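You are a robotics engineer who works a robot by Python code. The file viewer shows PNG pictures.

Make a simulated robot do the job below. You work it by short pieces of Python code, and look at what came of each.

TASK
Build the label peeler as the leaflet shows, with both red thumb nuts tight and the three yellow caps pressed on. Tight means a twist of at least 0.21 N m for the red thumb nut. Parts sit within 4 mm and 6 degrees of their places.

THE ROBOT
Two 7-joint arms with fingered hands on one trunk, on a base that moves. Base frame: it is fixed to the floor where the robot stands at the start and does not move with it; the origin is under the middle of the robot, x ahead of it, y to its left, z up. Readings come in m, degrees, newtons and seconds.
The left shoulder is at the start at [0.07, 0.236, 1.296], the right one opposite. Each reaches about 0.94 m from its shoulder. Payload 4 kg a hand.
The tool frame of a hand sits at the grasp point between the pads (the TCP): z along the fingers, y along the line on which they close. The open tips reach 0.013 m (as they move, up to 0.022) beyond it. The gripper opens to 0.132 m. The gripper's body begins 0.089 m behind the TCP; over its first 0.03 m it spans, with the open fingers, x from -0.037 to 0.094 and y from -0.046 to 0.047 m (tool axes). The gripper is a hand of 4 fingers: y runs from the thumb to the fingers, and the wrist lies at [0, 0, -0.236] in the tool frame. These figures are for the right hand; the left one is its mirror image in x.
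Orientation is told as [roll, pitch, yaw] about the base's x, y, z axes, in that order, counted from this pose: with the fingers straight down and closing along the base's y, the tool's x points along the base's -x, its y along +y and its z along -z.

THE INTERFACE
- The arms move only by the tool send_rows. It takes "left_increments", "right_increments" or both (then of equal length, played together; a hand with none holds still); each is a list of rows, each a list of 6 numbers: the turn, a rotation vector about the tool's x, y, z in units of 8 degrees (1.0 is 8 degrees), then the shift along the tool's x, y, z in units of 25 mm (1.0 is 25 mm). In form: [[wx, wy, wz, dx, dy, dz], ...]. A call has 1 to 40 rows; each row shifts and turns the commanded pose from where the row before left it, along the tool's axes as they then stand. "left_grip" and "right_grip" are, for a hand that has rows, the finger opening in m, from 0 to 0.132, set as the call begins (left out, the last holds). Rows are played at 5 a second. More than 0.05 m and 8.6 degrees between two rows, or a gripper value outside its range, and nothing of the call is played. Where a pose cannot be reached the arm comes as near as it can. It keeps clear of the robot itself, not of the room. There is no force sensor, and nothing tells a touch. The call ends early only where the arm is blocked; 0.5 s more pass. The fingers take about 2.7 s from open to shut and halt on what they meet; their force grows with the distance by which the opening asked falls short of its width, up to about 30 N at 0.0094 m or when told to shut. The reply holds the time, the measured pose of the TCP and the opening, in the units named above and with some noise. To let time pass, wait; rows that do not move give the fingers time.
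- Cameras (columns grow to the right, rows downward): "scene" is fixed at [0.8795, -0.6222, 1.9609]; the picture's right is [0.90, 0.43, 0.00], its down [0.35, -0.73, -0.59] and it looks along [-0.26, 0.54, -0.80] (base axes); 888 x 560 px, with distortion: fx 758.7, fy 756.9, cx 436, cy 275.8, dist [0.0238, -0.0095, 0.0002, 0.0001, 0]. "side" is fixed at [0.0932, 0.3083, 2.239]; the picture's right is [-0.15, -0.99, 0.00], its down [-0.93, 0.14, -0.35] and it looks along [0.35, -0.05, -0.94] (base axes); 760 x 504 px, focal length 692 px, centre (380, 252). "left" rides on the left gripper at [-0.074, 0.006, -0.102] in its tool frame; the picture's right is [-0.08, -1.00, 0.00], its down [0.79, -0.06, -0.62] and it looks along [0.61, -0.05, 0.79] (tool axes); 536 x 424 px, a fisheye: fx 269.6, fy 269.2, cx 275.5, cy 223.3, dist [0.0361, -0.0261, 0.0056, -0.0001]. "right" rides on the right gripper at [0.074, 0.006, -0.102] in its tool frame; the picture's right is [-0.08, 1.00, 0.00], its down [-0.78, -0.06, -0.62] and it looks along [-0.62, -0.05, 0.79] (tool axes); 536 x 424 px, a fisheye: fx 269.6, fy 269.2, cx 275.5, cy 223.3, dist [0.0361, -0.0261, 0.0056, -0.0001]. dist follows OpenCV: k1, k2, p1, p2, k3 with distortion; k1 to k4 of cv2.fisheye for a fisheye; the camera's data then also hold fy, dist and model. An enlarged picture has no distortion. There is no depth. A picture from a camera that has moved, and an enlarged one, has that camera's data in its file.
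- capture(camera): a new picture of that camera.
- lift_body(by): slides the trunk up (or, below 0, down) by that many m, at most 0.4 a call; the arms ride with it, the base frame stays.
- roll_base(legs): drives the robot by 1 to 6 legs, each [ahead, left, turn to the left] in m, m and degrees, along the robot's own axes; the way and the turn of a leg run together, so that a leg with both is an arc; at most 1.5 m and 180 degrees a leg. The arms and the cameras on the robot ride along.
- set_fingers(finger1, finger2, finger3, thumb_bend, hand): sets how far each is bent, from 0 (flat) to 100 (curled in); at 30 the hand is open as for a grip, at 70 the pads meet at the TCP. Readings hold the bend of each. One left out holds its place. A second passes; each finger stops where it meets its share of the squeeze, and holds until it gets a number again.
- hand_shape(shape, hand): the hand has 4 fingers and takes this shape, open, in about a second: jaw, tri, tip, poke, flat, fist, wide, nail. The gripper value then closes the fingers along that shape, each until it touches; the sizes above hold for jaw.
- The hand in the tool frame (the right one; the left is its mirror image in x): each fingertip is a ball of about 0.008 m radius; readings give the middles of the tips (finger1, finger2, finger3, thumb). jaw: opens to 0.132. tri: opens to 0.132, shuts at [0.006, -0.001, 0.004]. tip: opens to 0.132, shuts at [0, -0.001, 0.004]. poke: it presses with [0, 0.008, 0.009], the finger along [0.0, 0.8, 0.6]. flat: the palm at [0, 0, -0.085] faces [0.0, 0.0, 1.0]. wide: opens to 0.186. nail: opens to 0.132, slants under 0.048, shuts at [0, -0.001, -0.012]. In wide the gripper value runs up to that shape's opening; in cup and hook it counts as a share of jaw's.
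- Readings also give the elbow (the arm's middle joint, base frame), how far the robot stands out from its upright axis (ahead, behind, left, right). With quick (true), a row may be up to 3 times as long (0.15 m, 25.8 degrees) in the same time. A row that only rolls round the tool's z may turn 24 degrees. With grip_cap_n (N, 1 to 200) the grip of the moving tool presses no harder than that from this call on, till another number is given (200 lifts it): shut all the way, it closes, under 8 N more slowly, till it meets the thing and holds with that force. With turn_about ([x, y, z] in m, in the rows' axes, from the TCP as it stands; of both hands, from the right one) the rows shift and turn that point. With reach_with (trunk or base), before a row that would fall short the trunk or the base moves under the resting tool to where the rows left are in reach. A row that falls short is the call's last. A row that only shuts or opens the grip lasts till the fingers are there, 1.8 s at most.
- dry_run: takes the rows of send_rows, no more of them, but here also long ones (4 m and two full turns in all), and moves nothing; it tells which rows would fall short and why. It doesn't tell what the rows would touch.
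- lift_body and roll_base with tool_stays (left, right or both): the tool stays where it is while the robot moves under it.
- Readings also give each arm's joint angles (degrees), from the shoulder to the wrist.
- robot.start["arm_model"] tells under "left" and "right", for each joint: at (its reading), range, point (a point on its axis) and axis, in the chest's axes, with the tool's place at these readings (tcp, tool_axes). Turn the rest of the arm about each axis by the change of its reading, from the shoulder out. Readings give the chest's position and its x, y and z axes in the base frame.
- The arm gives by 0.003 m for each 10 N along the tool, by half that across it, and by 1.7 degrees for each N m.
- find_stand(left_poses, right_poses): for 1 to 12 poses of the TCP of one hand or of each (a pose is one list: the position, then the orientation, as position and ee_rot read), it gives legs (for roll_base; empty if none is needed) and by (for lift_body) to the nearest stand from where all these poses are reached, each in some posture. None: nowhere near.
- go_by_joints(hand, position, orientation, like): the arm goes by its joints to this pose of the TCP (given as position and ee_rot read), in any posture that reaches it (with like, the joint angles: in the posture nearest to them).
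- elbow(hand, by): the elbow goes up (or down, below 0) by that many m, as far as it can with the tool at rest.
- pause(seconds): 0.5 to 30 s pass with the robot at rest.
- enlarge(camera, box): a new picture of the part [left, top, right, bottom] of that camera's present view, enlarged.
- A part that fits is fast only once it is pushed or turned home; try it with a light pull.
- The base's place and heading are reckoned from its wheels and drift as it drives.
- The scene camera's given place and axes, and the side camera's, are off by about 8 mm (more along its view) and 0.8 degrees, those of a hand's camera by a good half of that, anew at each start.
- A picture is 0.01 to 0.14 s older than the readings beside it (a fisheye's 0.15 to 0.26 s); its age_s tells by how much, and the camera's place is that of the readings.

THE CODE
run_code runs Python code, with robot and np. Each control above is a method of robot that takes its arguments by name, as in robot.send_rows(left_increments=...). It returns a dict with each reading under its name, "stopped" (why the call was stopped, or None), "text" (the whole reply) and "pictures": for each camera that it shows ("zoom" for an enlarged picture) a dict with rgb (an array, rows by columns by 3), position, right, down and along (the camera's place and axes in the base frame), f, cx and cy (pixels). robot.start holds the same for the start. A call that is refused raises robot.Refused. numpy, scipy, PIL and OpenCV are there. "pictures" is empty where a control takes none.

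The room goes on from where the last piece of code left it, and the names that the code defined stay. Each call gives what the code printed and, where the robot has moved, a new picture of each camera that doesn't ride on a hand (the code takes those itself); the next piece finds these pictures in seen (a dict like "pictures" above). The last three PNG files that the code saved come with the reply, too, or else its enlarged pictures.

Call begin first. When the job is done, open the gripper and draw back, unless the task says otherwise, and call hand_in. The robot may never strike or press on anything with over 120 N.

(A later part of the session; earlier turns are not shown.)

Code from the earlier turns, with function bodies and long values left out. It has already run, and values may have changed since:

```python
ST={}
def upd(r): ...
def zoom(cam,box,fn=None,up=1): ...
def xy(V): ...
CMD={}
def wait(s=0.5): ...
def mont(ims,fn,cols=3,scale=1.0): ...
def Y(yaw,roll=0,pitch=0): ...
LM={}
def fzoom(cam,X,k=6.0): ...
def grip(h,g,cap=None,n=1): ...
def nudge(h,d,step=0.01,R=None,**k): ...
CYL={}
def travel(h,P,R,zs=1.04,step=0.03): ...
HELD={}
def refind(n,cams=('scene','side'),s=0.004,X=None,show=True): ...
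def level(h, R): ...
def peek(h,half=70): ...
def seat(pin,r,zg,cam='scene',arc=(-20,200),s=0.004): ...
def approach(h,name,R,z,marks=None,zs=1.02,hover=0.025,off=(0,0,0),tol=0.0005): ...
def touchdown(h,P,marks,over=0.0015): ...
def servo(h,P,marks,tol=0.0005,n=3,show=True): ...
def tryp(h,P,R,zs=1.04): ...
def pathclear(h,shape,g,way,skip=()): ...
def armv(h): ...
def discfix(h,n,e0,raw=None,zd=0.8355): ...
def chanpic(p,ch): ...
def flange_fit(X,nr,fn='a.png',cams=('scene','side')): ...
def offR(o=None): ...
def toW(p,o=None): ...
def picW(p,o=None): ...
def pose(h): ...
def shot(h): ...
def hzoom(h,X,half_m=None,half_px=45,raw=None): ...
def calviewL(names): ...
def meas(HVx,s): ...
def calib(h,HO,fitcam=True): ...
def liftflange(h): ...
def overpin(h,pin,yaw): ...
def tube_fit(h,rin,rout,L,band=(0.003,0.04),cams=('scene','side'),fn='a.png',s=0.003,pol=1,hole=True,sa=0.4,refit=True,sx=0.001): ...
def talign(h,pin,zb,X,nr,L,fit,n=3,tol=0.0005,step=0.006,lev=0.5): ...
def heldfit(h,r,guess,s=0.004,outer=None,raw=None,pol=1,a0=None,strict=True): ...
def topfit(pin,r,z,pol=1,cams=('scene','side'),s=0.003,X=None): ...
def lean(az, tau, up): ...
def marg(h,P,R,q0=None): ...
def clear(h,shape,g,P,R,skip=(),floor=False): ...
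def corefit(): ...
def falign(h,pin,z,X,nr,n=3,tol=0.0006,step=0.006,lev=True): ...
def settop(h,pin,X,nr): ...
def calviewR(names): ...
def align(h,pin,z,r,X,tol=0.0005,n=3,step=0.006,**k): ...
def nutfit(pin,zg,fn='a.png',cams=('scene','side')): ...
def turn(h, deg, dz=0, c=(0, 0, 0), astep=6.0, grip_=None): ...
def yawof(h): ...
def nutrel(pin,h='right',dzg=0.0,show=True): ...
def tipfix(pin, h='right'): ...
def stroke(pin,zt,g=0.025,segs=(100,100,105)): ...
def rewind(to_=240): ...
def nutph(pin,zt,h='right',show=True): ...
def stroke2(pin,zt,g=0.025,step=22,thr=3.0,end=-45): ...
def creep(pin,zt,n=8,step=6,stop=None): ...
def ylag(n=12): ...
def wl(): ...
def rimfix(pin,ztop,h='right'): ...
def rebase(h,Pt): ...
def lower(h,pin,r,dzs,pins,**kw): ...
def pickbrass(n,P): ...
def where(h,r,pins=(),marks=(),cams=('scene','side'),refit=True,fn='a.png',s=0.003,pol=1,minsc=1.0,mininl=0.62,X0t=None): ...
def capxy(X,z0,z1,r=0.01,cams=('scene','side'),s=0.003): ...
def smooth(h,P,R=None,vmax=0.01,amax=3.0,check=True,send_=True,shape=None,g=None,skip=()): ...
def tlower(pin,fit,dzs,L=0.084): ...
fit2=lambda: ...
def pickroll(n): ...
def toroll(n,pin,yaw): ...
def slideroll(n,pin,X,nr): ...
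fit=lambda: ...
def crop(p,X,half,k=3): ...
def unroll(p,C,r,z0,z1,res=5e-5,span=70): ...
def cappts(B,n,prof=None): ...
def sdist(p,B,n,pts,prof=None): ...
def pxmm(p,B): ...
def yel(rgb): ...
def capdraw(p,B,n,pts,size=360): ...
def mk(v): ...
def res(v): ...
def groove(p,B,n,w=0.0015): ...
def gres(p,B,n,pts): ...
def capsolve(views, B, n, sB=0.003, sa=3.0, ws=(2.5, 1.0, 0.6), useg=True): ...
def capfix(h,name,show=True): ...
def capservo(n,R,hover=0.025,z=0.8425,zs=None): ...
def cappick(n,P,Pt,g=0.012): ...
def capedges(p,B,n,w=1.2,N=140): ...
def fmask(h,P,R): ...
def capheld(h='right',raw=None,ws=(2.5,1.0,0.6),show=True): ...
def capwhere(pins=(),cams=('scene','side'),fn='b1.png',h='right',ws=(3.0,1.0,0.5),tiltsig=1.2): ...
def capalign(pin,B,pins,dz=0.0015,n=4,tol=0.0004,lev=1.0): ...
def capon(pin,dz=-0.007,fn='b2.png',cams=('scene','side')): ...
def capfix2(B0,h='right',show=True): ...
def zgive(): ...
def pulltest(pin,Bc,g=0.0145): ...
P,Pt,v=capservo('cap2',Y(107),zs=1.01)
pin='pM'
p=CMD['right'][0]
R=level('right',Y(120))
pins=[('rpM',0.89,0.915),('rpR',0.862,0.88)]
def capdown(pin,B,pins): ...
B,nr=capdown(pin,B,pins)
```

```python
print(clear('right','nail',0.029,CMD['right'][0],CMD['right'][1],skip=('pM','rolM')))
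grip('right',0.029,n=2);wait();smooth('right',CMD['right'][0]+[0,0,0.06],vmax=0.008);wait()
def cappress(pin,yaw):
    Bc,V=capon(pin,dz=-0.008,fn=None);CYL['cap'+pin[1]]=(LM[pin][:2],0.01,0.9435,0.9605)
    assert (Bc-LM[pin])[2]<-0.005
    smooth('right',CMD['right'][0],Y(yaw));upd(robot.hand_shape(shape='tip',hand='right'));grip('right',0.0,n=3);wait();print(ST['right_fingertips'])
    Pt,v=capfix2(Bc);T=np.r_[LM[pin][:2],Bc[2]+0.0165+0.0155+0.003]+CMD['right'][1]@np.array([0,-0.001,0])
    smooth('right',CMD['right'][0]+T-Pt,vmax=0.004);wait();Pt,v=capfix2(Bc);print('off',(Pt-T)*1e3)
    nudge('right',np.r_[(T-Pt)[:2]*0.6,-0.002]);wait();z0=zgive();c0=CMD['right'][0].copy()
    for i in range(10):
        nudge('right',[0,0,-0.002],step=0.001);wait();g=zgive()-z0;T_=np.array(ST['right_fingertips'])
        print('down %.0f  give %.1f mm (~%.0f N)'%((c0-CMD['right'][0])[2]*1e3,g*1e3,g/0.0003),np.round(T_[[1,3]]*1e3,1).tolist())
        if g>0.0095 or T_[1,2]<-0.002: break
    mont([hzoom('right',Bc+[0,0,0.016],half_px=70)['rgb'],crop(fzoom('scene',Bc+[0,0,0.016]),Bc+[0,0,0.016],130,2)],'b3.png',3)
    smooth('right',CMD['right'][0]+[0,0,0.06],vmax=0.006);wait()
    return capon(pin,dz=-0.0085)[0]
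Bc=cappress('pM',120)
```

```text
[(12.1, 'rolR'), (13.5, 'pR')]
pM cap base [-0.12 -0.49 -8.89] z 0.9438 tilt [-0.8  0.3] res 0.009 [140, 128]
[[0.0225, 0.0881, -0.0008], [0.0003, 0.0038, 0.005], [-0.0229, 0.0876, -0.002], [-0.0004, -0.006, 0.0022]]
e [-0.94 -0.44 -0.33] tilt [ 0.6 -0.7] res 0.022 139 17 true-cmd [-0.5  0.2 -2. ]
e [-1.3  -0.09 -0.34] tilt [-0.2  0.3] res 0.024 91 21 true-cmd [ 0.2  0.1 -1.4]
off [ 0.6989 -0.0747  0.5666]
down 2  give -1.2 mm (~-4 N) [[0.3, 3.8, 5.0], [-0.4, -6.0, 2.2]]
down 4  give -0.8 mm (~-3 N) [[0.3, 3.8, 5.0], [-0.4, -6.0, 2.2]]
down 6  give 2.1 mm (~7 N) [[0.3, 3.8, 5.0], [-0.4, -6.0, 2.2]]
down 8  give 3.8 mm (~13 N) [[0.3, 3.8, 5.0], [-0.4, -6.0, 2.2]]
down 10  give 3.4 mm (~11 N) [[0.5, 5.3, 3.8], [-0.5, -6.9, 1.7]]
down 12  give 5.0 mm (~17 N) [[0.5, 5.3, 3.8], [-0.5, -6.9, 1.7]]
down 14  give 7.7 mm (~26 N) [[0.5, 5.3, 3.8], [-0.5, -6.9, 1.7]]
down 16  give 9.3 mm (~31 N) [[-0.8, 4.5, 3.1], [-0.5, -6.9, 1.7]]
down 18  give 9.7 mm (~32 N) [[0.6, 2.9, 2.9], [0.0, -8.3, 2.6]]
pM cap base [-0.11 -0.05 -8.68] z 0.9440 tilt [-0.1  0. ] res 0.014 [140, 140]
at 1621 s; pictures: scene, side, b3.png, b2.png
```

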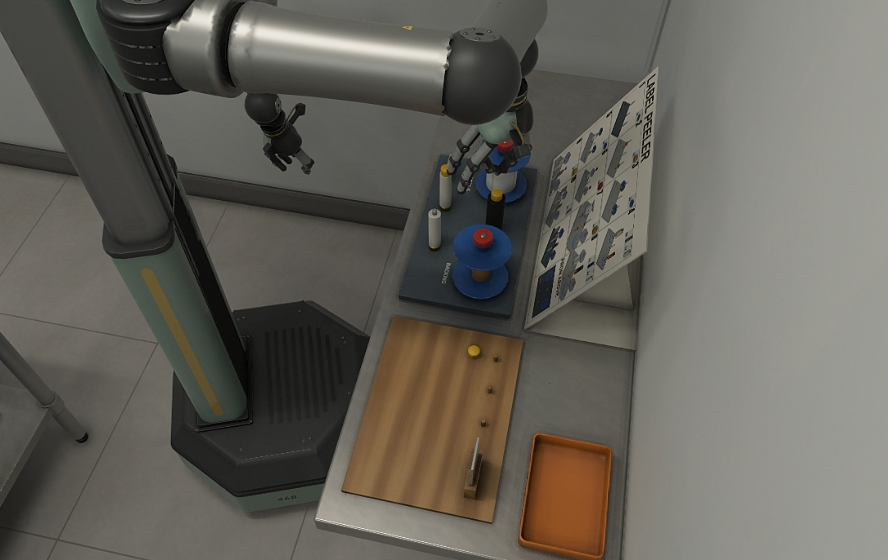

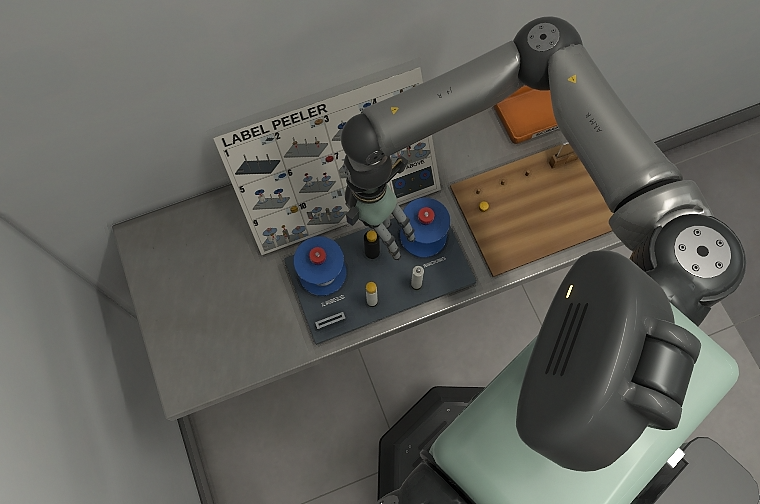

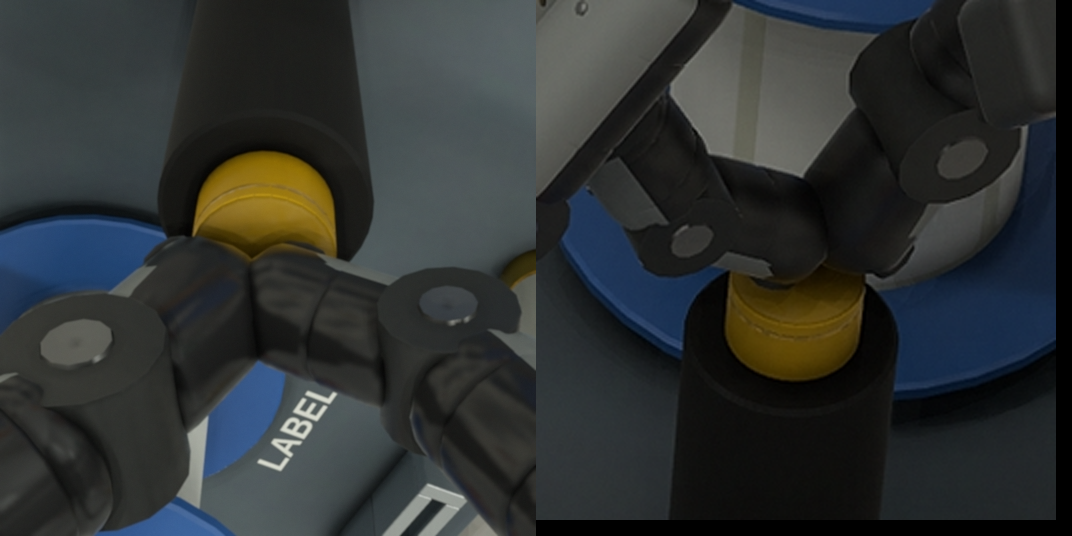

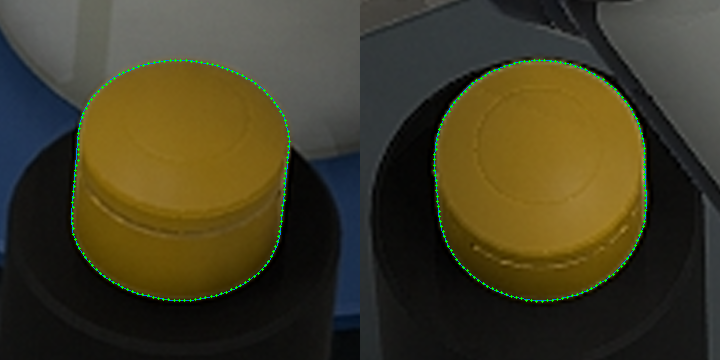

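```python
upd(robot.hand_shape(shape='nail',hand='right'));grip('right',0.028);wait()
pulltest('pM',Bc);capon('pM',dz=-0.0085,fn=None)
import shutil;shutil.copy('b1.png','b3.png')
P=np.r_[LM['cap1'][:2],0.838];r=[(clear('right','nail',0.027,P,Y(y),skip=('cap1',))[0],y) for y in range(-70,246,3)];r.sort(reverse=True);print(r[:10])
```

```text
e [-1.27 -1.02 -0.4 ] tilt [ 0.4 -0.7] res 0.026 140 15 true-cmd [-0.8  0.5 -2.2]
min clearance (12.5, 'rolR')
e [-0.39 -1.78 -0.25] tilt [-0.1 -0.4] res 0.025 140 20 true-cmd [-0.5  0.1 -2.1]
e [-1.46 -0.42  0.4 ] tilt [ 1.1 -1.5] res 0.021 140 19 true-cmd [-0.3  0.4 -2. ]
off [0.1483 0.3235 0.1279]
0.0157
give -0.6 0.0152 [[-0.1, 14.5, -10.5], [-0.2, -19.0, -12.0]]
   cap rose -0.08 mm 85
give -0.4 0.0148 [[-0.1, 14.5, -10.5], [-0.2, -19.0, -12.0]]
   cap rose -0.08 mm 93
pM cap base [-0.03 -0.05 -8.69] z 0.9439 tilt [-0.7  0.2] res 0.010 [140, 140]
[((28.1, 'white1'), 164), ((27.0, 'white1'), 161), ((25.9, 'white1'), 158), ((25.1, 'pegK'), 167), ((24.8, 'white1'), 155), ((23.6, 'white1'), 152), ((22.5, 'white1'), 149), ((21.7, 'pegK'), 170), ((21.3, 'white1'), 146), ((20.1, 'white1'), 143)]
at 1640 s; pictures: scene, side, b1.png, b3.png
```

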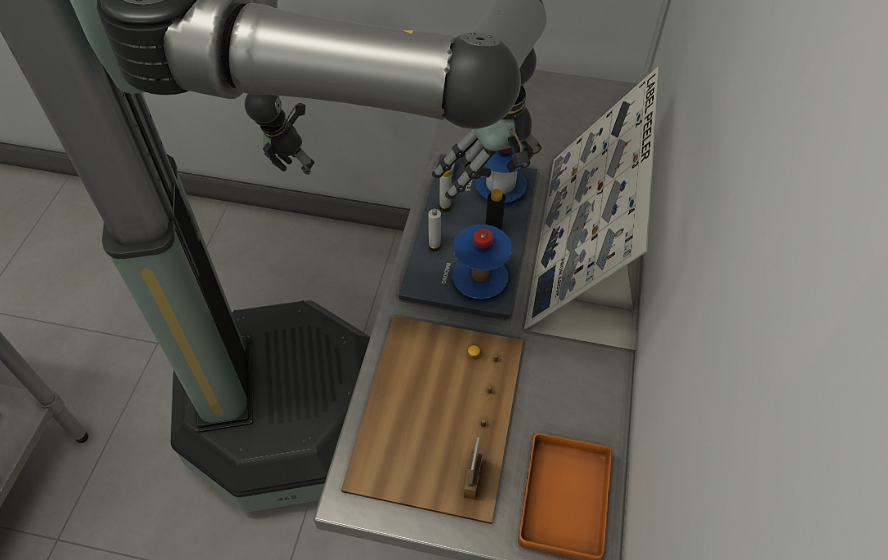

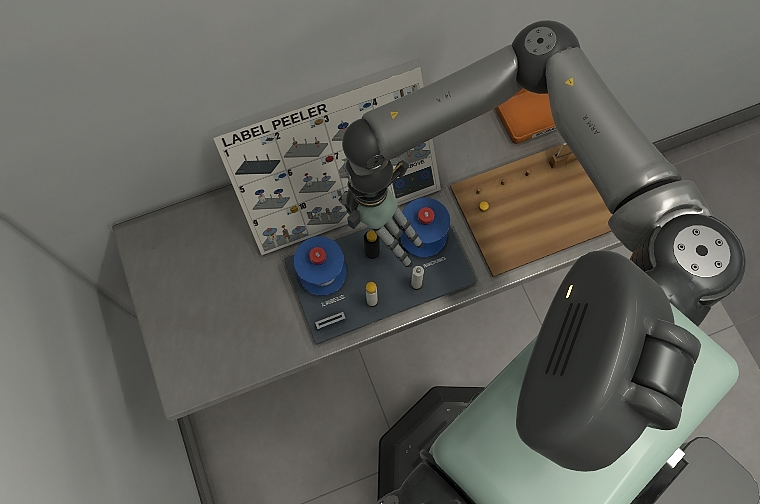

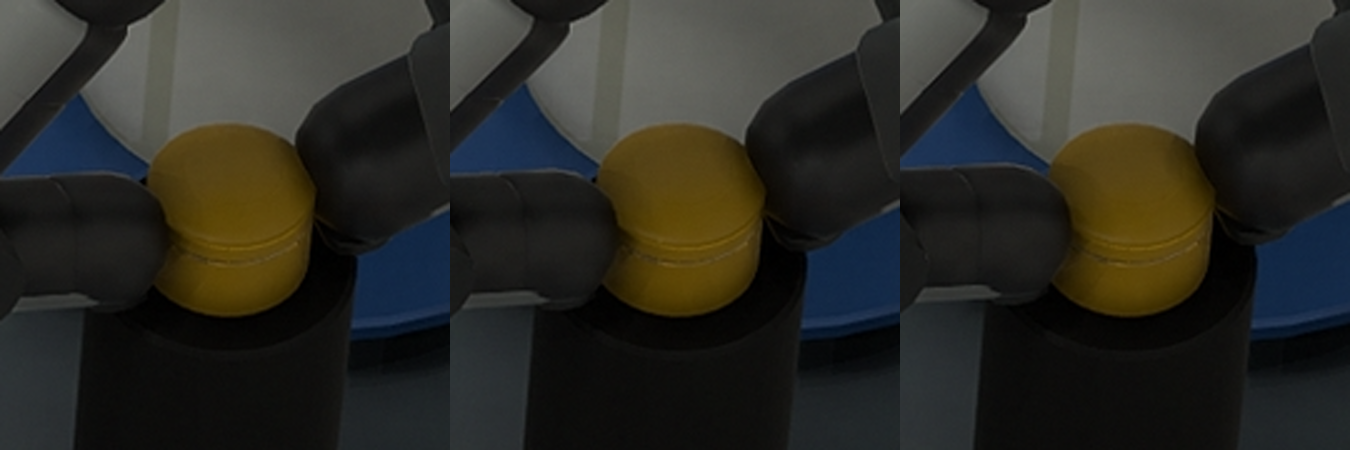

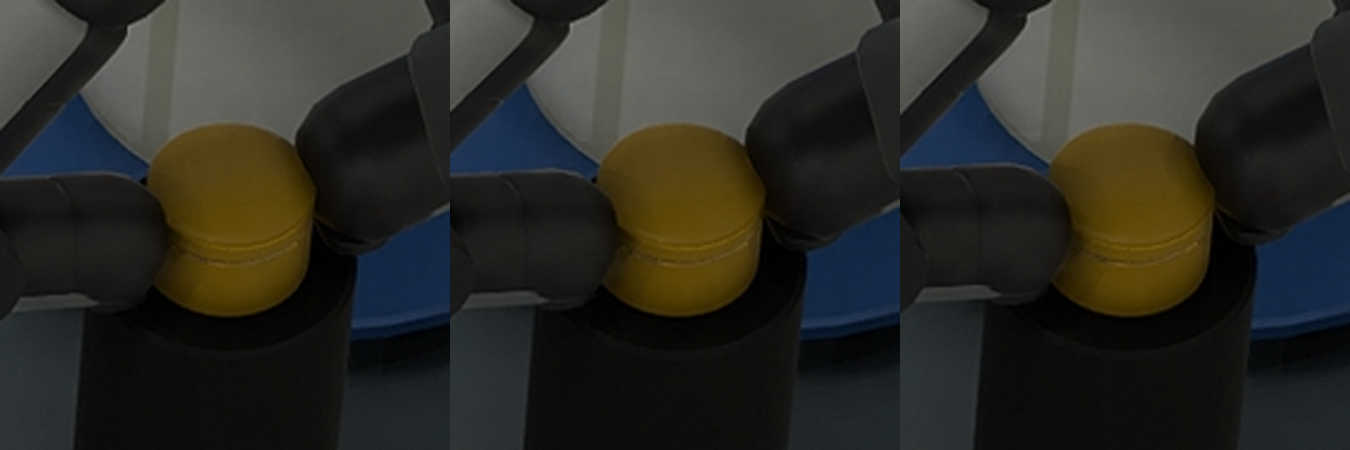

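```python
GZ=0.0093;grip('right',0.027)
P,Pt,v=capservo('cap1',Y(150),zs=1.015)
mont([v,hzoom('right',np.r_[LM['cap1'][:2],0.85],half_px=100)['rgb']],'b2.png',2)
assert np.abs((P-Pt)[:2]).max()<0.0015
cappick('cap1',P,Pt)
```

```text
e [-1.37  0.25  1.01] tilt [-1.4  0.6] res 0.021 140 21 true-cmd [ 0.3  0.2 -3. ]
e [-0.23 -1.86 -0.16] tilt [-1.2  0.5] res 0.028 137 21 true-cmd [ 0.3  1.4 -3.6]
  off [-0.04  1.18 -0.57]
e [-1.11  0.02  0.13] tilt [-1.2  0.5] res 0.035 138 21 true-cmd [ 0.6  1.3 -3.6]
  off [ 0.33  0.28 -0.11]
e [-1.46 -0.88  0.27] tilt [-1.3  0.5] res 0.030 133 21 true-cmd [ 0.8  1.8 -1.2]
[ 0.6634 -0.0106  0.8391] [[0.0235, 0.101, -0.0107], [-0.0002, 0.0209, -0.0107], [-0.0233, 0.1027, -0.0117], [-0.0002, -0.0231, -0.0128]]
0.0145 [[0.0229, 0.0977, -0.0082], [-0.0004, 0.0143, -0.0106], [-0.0227, 0.0991, -0.0083], [-0.0008, -0.0165, -0.014]]
cap base at [ 0.44 -1.   -4.63] tilt tool [-4.5  4.7] world [-5.1 -2.4] res 0.034 44 21 gap 0.0145
cap base at [ 0.05 -0.76 -3.34] tilt tool [-3.5  0.4] world [-2.9  0.9] res 0.044 66 21 gap 0.0146
cap base at [ 1.54 -0.48 -6.78] tilt tool [ 5.6 -3.3] world [6.8 1.2] res 0.028 57 5 gap 0.015
[[0.0229, 0.0842, 0.0021], [-0.0001, 0.0141, -0.0121], [-0.0236, 0.0836, 0.0016], [-0.0004, -0.0177, -0.0128]]
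at 1656 s; pictures: scene, side, b2.png, b1.png
```

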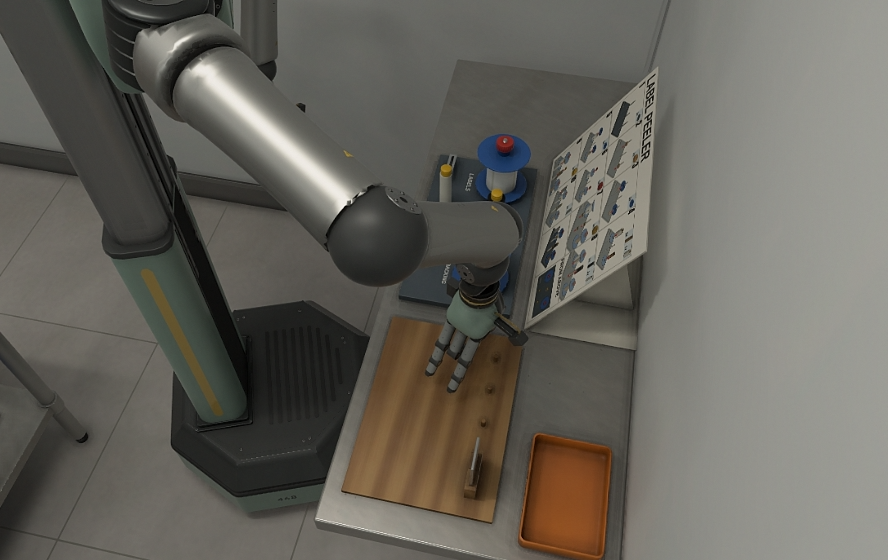

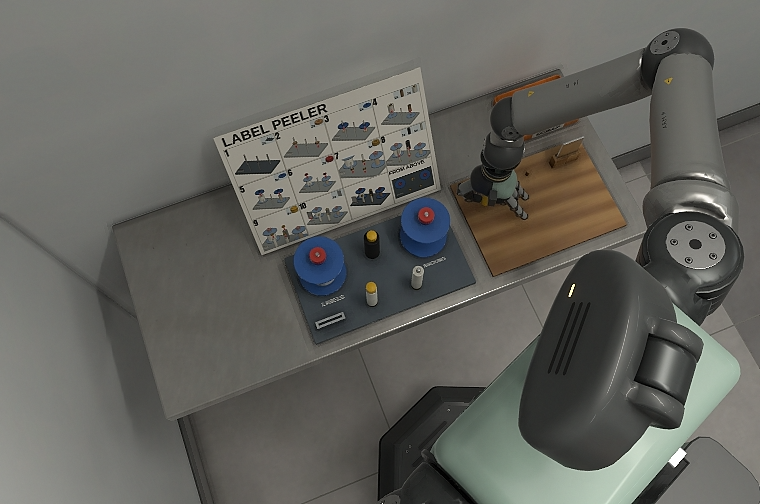

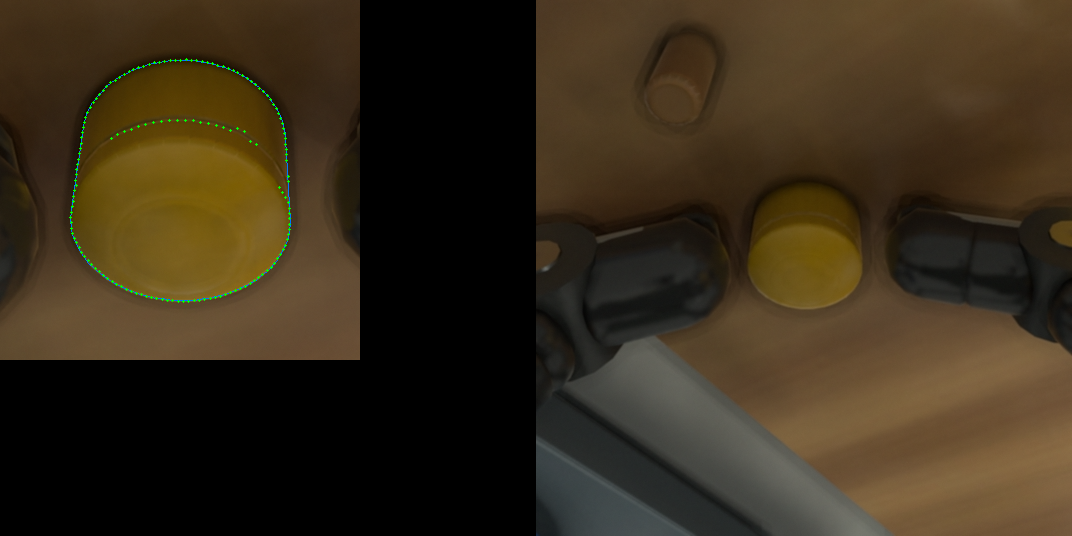

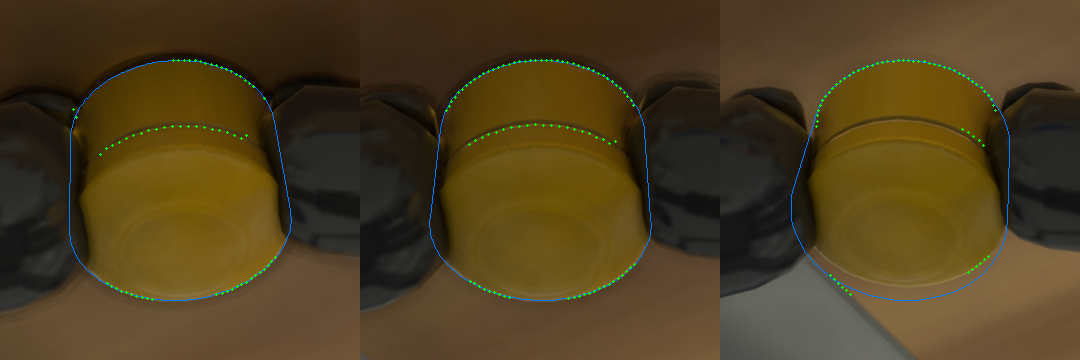

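```python
pin='pR';GZ=0.0098
HELD['right']=(np.array([0.0005,-0.001,-0.0037]),np.array([-0.01,0.02,-1.]))
p=CMD['right'][0];smooth('right',np.r_[p[:2],0.93],vmax=0.008)
smooth('right',[0.535,0.05,0.98],Y(135),vmax=0.01,shape='nail',g=0.015);wait()
smooth('right',np.r_[LM[pin][:2],0.98],Y(135),vmax=0.01,shape='nail',g=0.015);wait();capheld();capheld()
R=level('right',Y(135))
smooth('right',LM[pin]+[0.0,0.0,0.011]-R@HELD['right'][0],R,vmax=0.006,shape='nail',g=0.015,skip=('pR','rolR'));wait()
pins=[('rpR',0.895,0.92),('rpM',0.89,0.92),('rpL',0.915,0.935)]
B,nr=capwhere(pins);print((B-LM[pin])*1e3)
```

```text
min clearance (32.7, 'topB')
min clearance (30.5, 'pR')
cap base at [-0.7  -0.71 -2.51] tilt tool [-1.6 -0.5] world [-0.8  1.1] res 0.013 79 21 gap 0.0147
cap base at [-0.71 -0.71 -2.5 ] tilt tool [-1.6 -0.5] world [-0.8  1.1] res 0.012 79 21 gap 0.0147
min clearance (53.9, 'topB')
cap base at [-0.62 -0.71 -2.59] tilt tool [-1.7 -0.5] world [-0.1 -0. ] res 0.014 80 21 gap 0.0147
  used ['rpR', 'rpM'] [71, 18] x [-0.33 -0.71 -0.21 -0.04  0.01 -0.03  0.7 ] chi [ 0.2 -0.1]
[ 0.7335 -0.8479  8.1828]
at 1670 s; pictures: scene, side, b1.png
```

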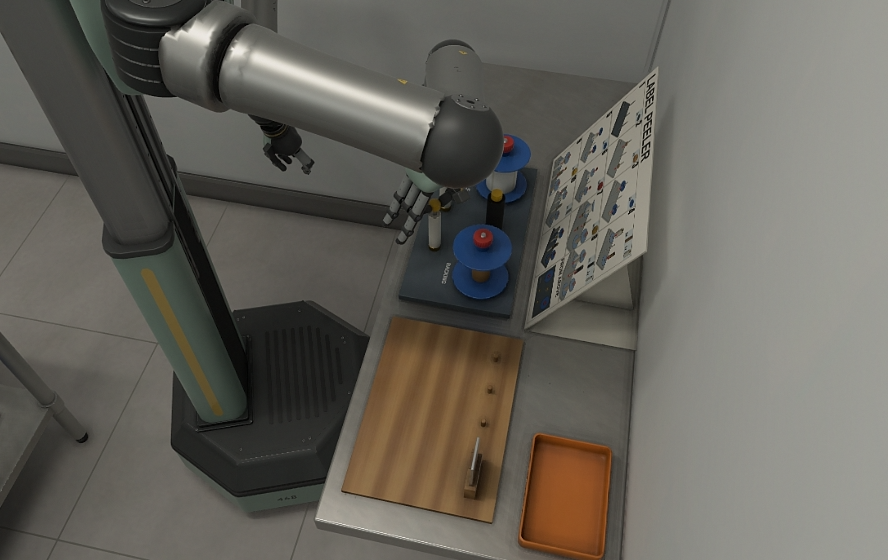

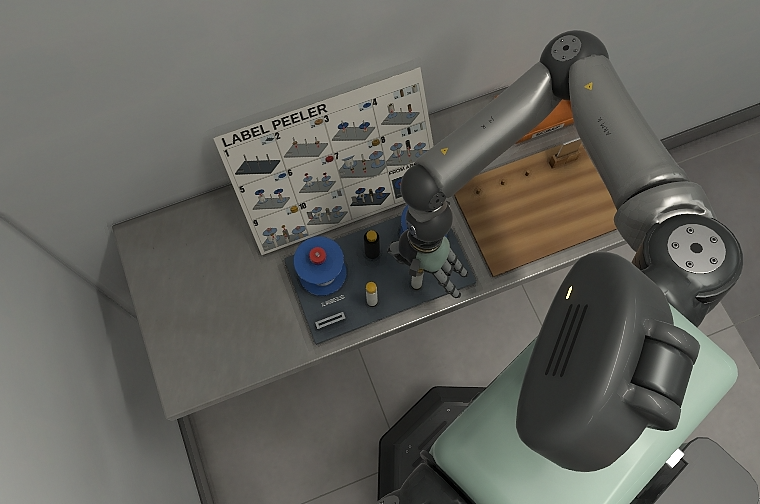

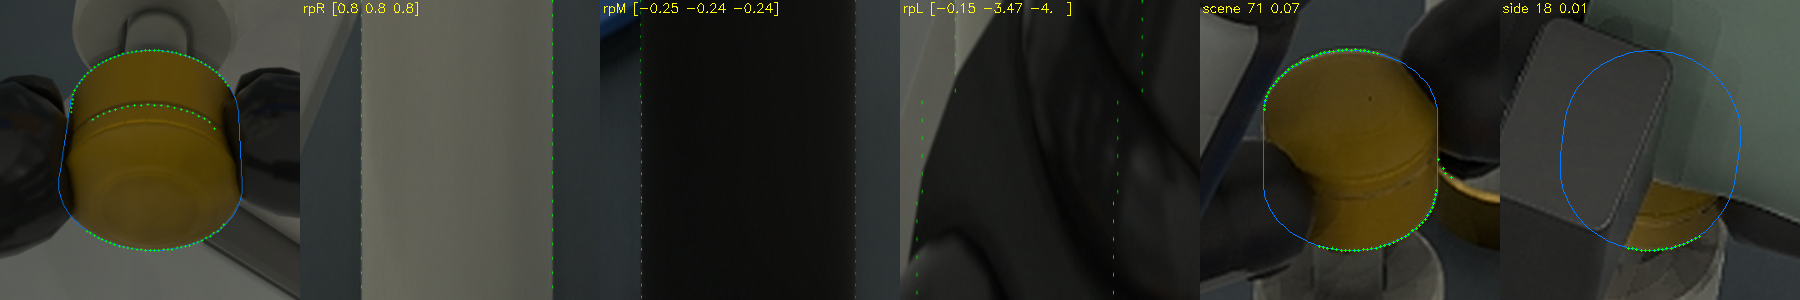

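```python
pins=[('rpR',0.89,0.915),('rpM',0.89,0.92)]
B,nr=capalign(pin,B,pins,dz=0.0018,n=3,tol=0.0006,lev=1.5)
assert np.linalg.norm((B-LM[pin])[:2])<0.0011
B,nr=capdown(pin,B,pins)
```

```text
cap base at [-0.57 -0.69 -2.63] tilt tool [-1.8 -0.5] world [-0.3  0. ] res 0.013 79 21 gap 0.0147
  used ['rpR', 'rpM'] [74, 19] x [-1.19 -0.57 -0.7  -0.08  0.06 -0.    0.83] chi [ 0.4 -0. ]
off [ 0.14 -0.32  0.09]
cap base at [-0.53 -0.68 -2.68] tilt tool [-1.8 -0.5] world [-0.2 -0. ] res 0.014 79 21 gap 0.0147
  used ['rpR', 'rpM'] [74, 19] x [-2.07 -0.48  0.27 -0.04  0.02 -0.03  0.86] chi [ 0.2 -0.1]
  -> [-0.18  0.18 -0.56]
cap base at [-0.49 -0.69 -2.72] tilt tool [-1.9 -0.5] world [-0.2  0. ] res 0.011 78 21 gap 0.0147
  used ['rpR', 'rpM'] [75, 18] x [-1.26  0.25 -0.81 -0.04  0.01 -0.04  1.11] chi [ 0.2 -0.1]
  -> [-0.12 -0.29 -2.99]
cap base at [-0.74 -0.4  -2.83] tilt tool [-0.7 -2.1] world [1.7 0.7] res 0.014 77 21 gap 0.0147
  used ['rpR', 'rpM'] [75, 18] x [-1.11  0.07 -0.19 -0.07  0.04 -0.04  0.91] chi [ 0.4 -0.1]
  -> [ 0.01  0.17 -5.24]
cap base at [-0.73 -0.43 -2.83] tilt tool [-0.8 -2. ] world [1.6 0.7] res 0.014 73 21 gap 0.0147
  used ['rpR', 'rpM'] [75, 18] x [-2.17 -1.62 -1.45 -0.04  0.   -0.05  1.22] chi [ 0.2 -0.1]
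  -> [-0.39  0.43 -7.25]
at 1678 s; pictures: scene, side, b1.png
```

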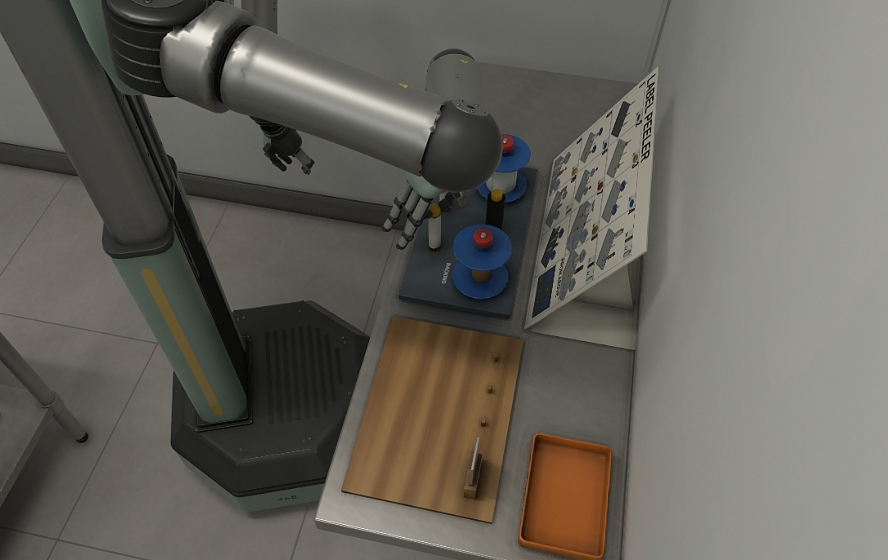

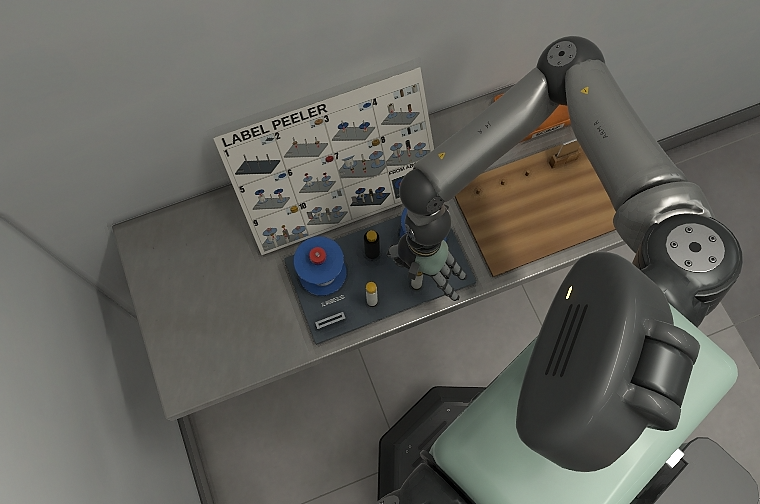

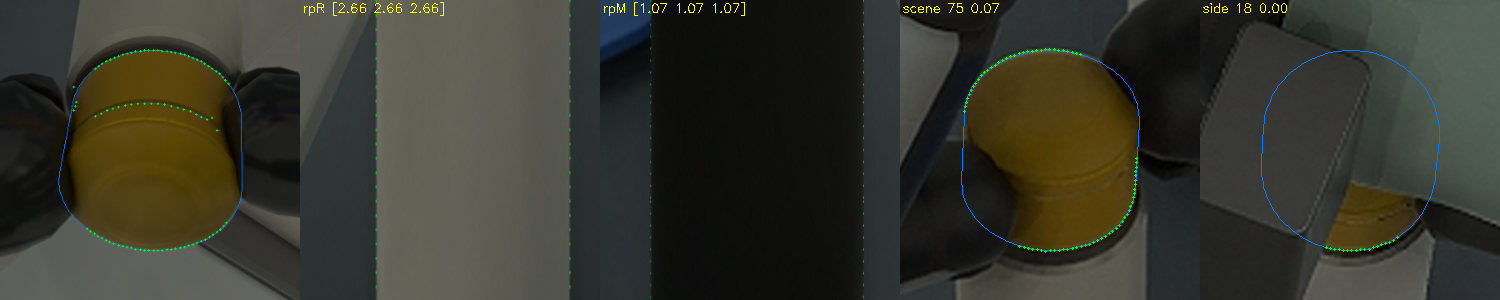

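```python
grip('right',0.029,n=2);wait();smooth('right',CMD['right'][0]+[0,0,0.06],vmax=0.008);wait()
Bc=cappress('pR',130)
upd(robot.hand_shape(shape='nail',hand='right'));grip('right',0.028);wait()
pulltest('pR',Bc);capon('pR',dz=-0.0085)
```

```text
pR cap base [-0.15  0.46 -8.81] z 0.9436 tilt [ 0.5 -0.1] res 0.048 [137, 111]
[[0.0233, 0.0918, -0.0027], [-0.0005, 0.0038, 0.0053], [-0.0224, 0.0918, -0.0045], [-0.0001, -0.0071, 0.0019]]
e [-0.92 -0.77  0.18] tilt [-0.4  0.5] res 0.015 140 16 true-cmd [ 0.8 -0.4 -3.1]
e [-0.27 -0.78 -0.18] tilt [-0.5  0.4] res 0.011 89 21 true-cmd [ 0.9 -0.1 -2.8]
off [0.1173 0.289  0.2671]
down 2  give 1.0 mm (~3 N) [[-0.5, 3.8, 5.3], [-0.1, -7.1, 1.9]]
down 4  give 2.4 mm (~8 N) [[0.4, 2.3, 5.4], [-0.1, -7.1, 1.9]]
down 6  give 3.0 mm (~10 N) [[0.6, 2.8, 4.0], [-0.1, -7.1, 1.9]]
down 8  give 4.7 mm (~16 N) [[0.6, 2.8, 4.0], [-0.1, -7.1, 1.9]]
down 10  give 5.9 mm (~20 N) [[0.6, 2.8, 4.0], [-0.1, -7.1, 1.9]]
down 12  give 7.6 mm (~25 N) [[0.6, 2.8, 4.0], [-0.1, -7.1, 1.9]]
down 14  give 9.9 mm (~33 N) [[-0.1, 2.2, 2.6], [-0.5, -9.6, 2.4]]
pR cap base [-0.1   0.07 -8.61] z 0.9438 tilt [-0.  -0.5] res 0.031 [140, 140]
e [ 0.2  -1.25  0.51] tilt [-0.6  0.5] res 0.016 140 14 true-cmd [ 1.5 -0.9 -3.7]
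min clearance (49.8, 'topB')
e [-1.36 -1.09  0.19] tilt [-0.1 -0.1] res 0.025 140 21 true-cmd [ 0.5  0.2 -4.1]
e [-1.62  0.07  0.04] tilt [0.3 0.1] res 0.037 139 21 true-cmd [ 0.3  0.1 -3.3]
off [-0.2017 -0.1098  0.746 ]
0.0155
give -1.9 0.0145 [[-0.7, 14.3, -10.7], [0.6, -20.2, -11.7]]
   cap rose 0.00 mm 90
give -0.6 0.0151 [[-0.2, 14.2, -10.3], [0.6, -20.2, -11.7]]
   cap rose 0.01 mm 90
pR cap base [-0.09  0.05 -8.63] z 0.9438 tilt [-0.  -0.2] res 0.049 [139, 130]
at 1728 s; pictures: scene, side, b3.png, b1.png, b2.png
```

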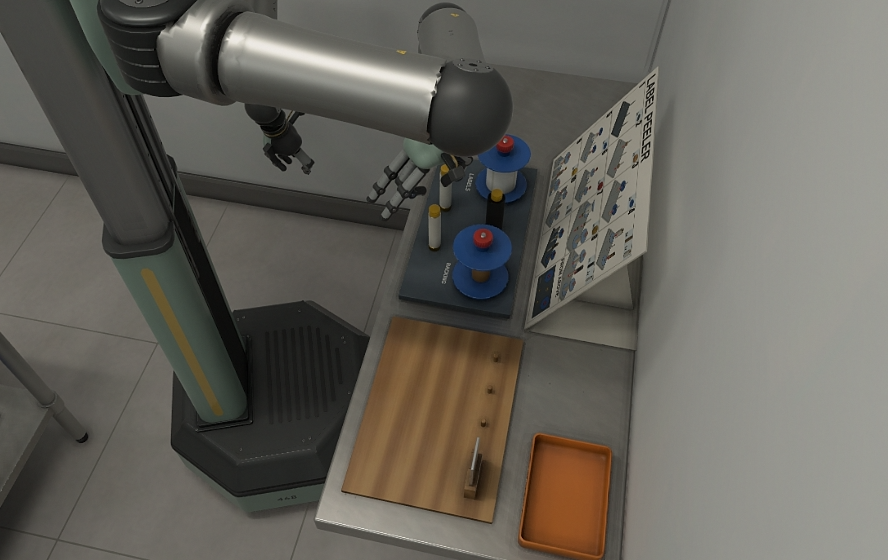

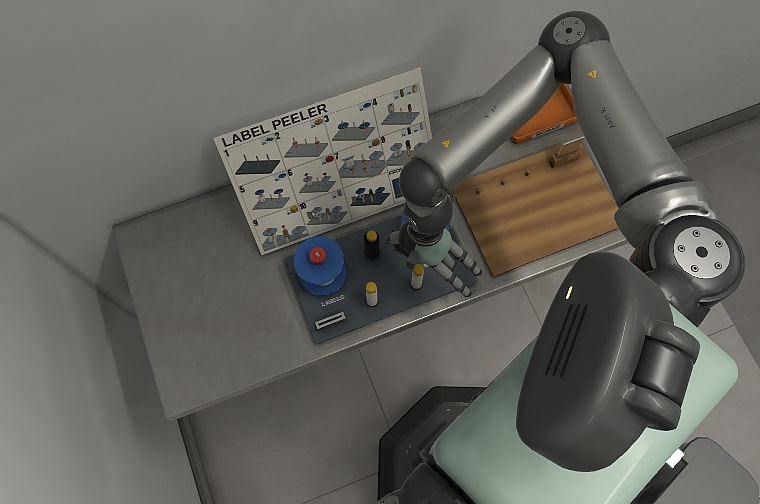

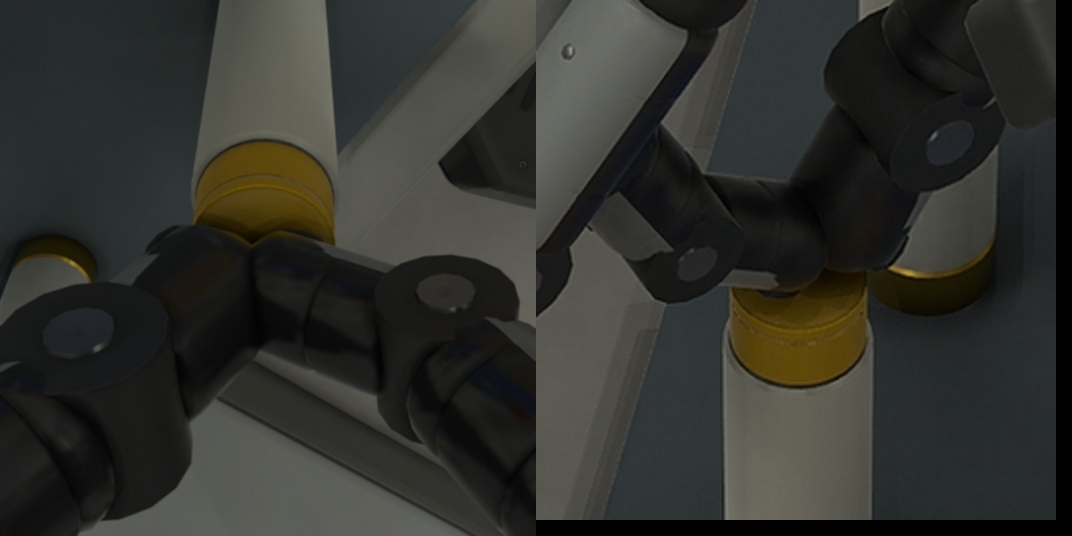

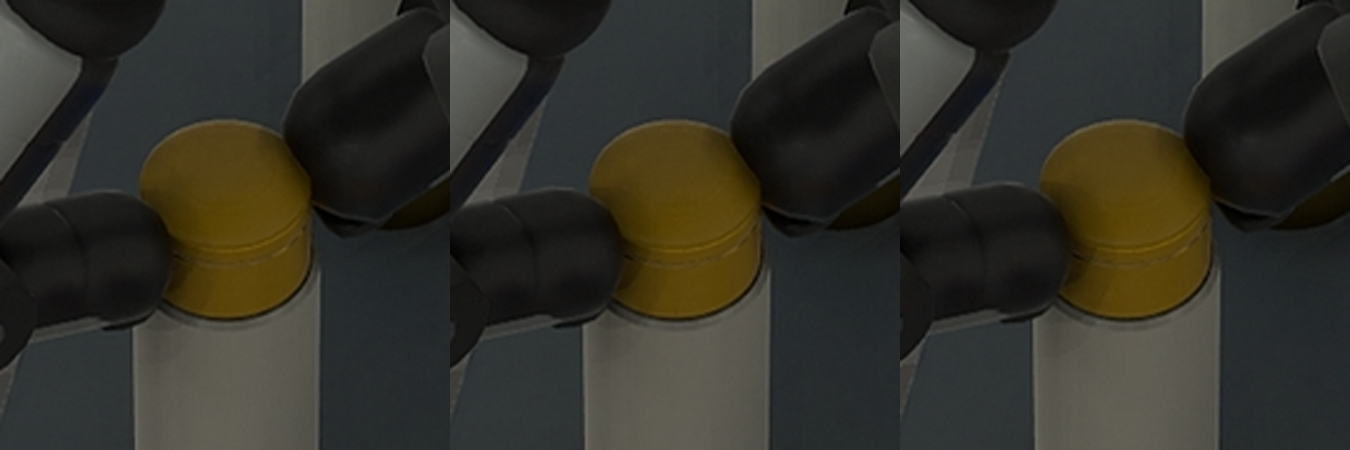

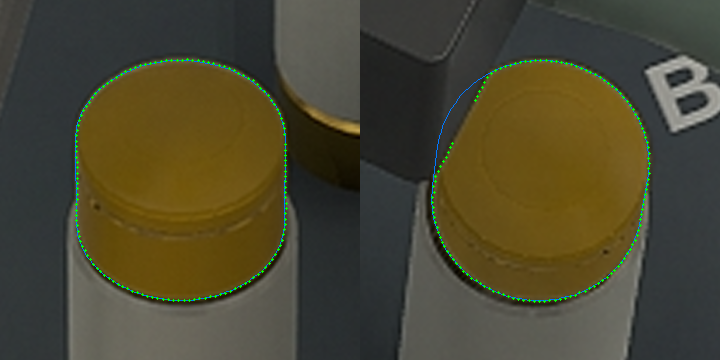

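```python
travel('right',xy((0.56,-0.16,1.06)),Y(90),zs=1.03);wait()
Xp=xy((0.679,-0.374,0.90));Xs=xy((0.532,0.245,0.86))
a=[fzoom('scene',Xp),fzoom('side',Xp),fzoom('scene',Xs),fzoom('side',Xs)]
mont([crop(a[0],Xp,230,1.5),crop(a[1],Xp,160,2.15)],'b1.png',2)
mont([crop(a[2],Xs,130,2.6),crop(a[3],Xs,130,2.6)],'b2.png',2)
z=zoom('side',[300,180,400,246]);z2=zoom('side',[345,160,445,226]);mont([z,z2],'b3.png',2)
```

```text
at 1731 s; pictures: scene, side, b1.png, b2.png, b3.png
```

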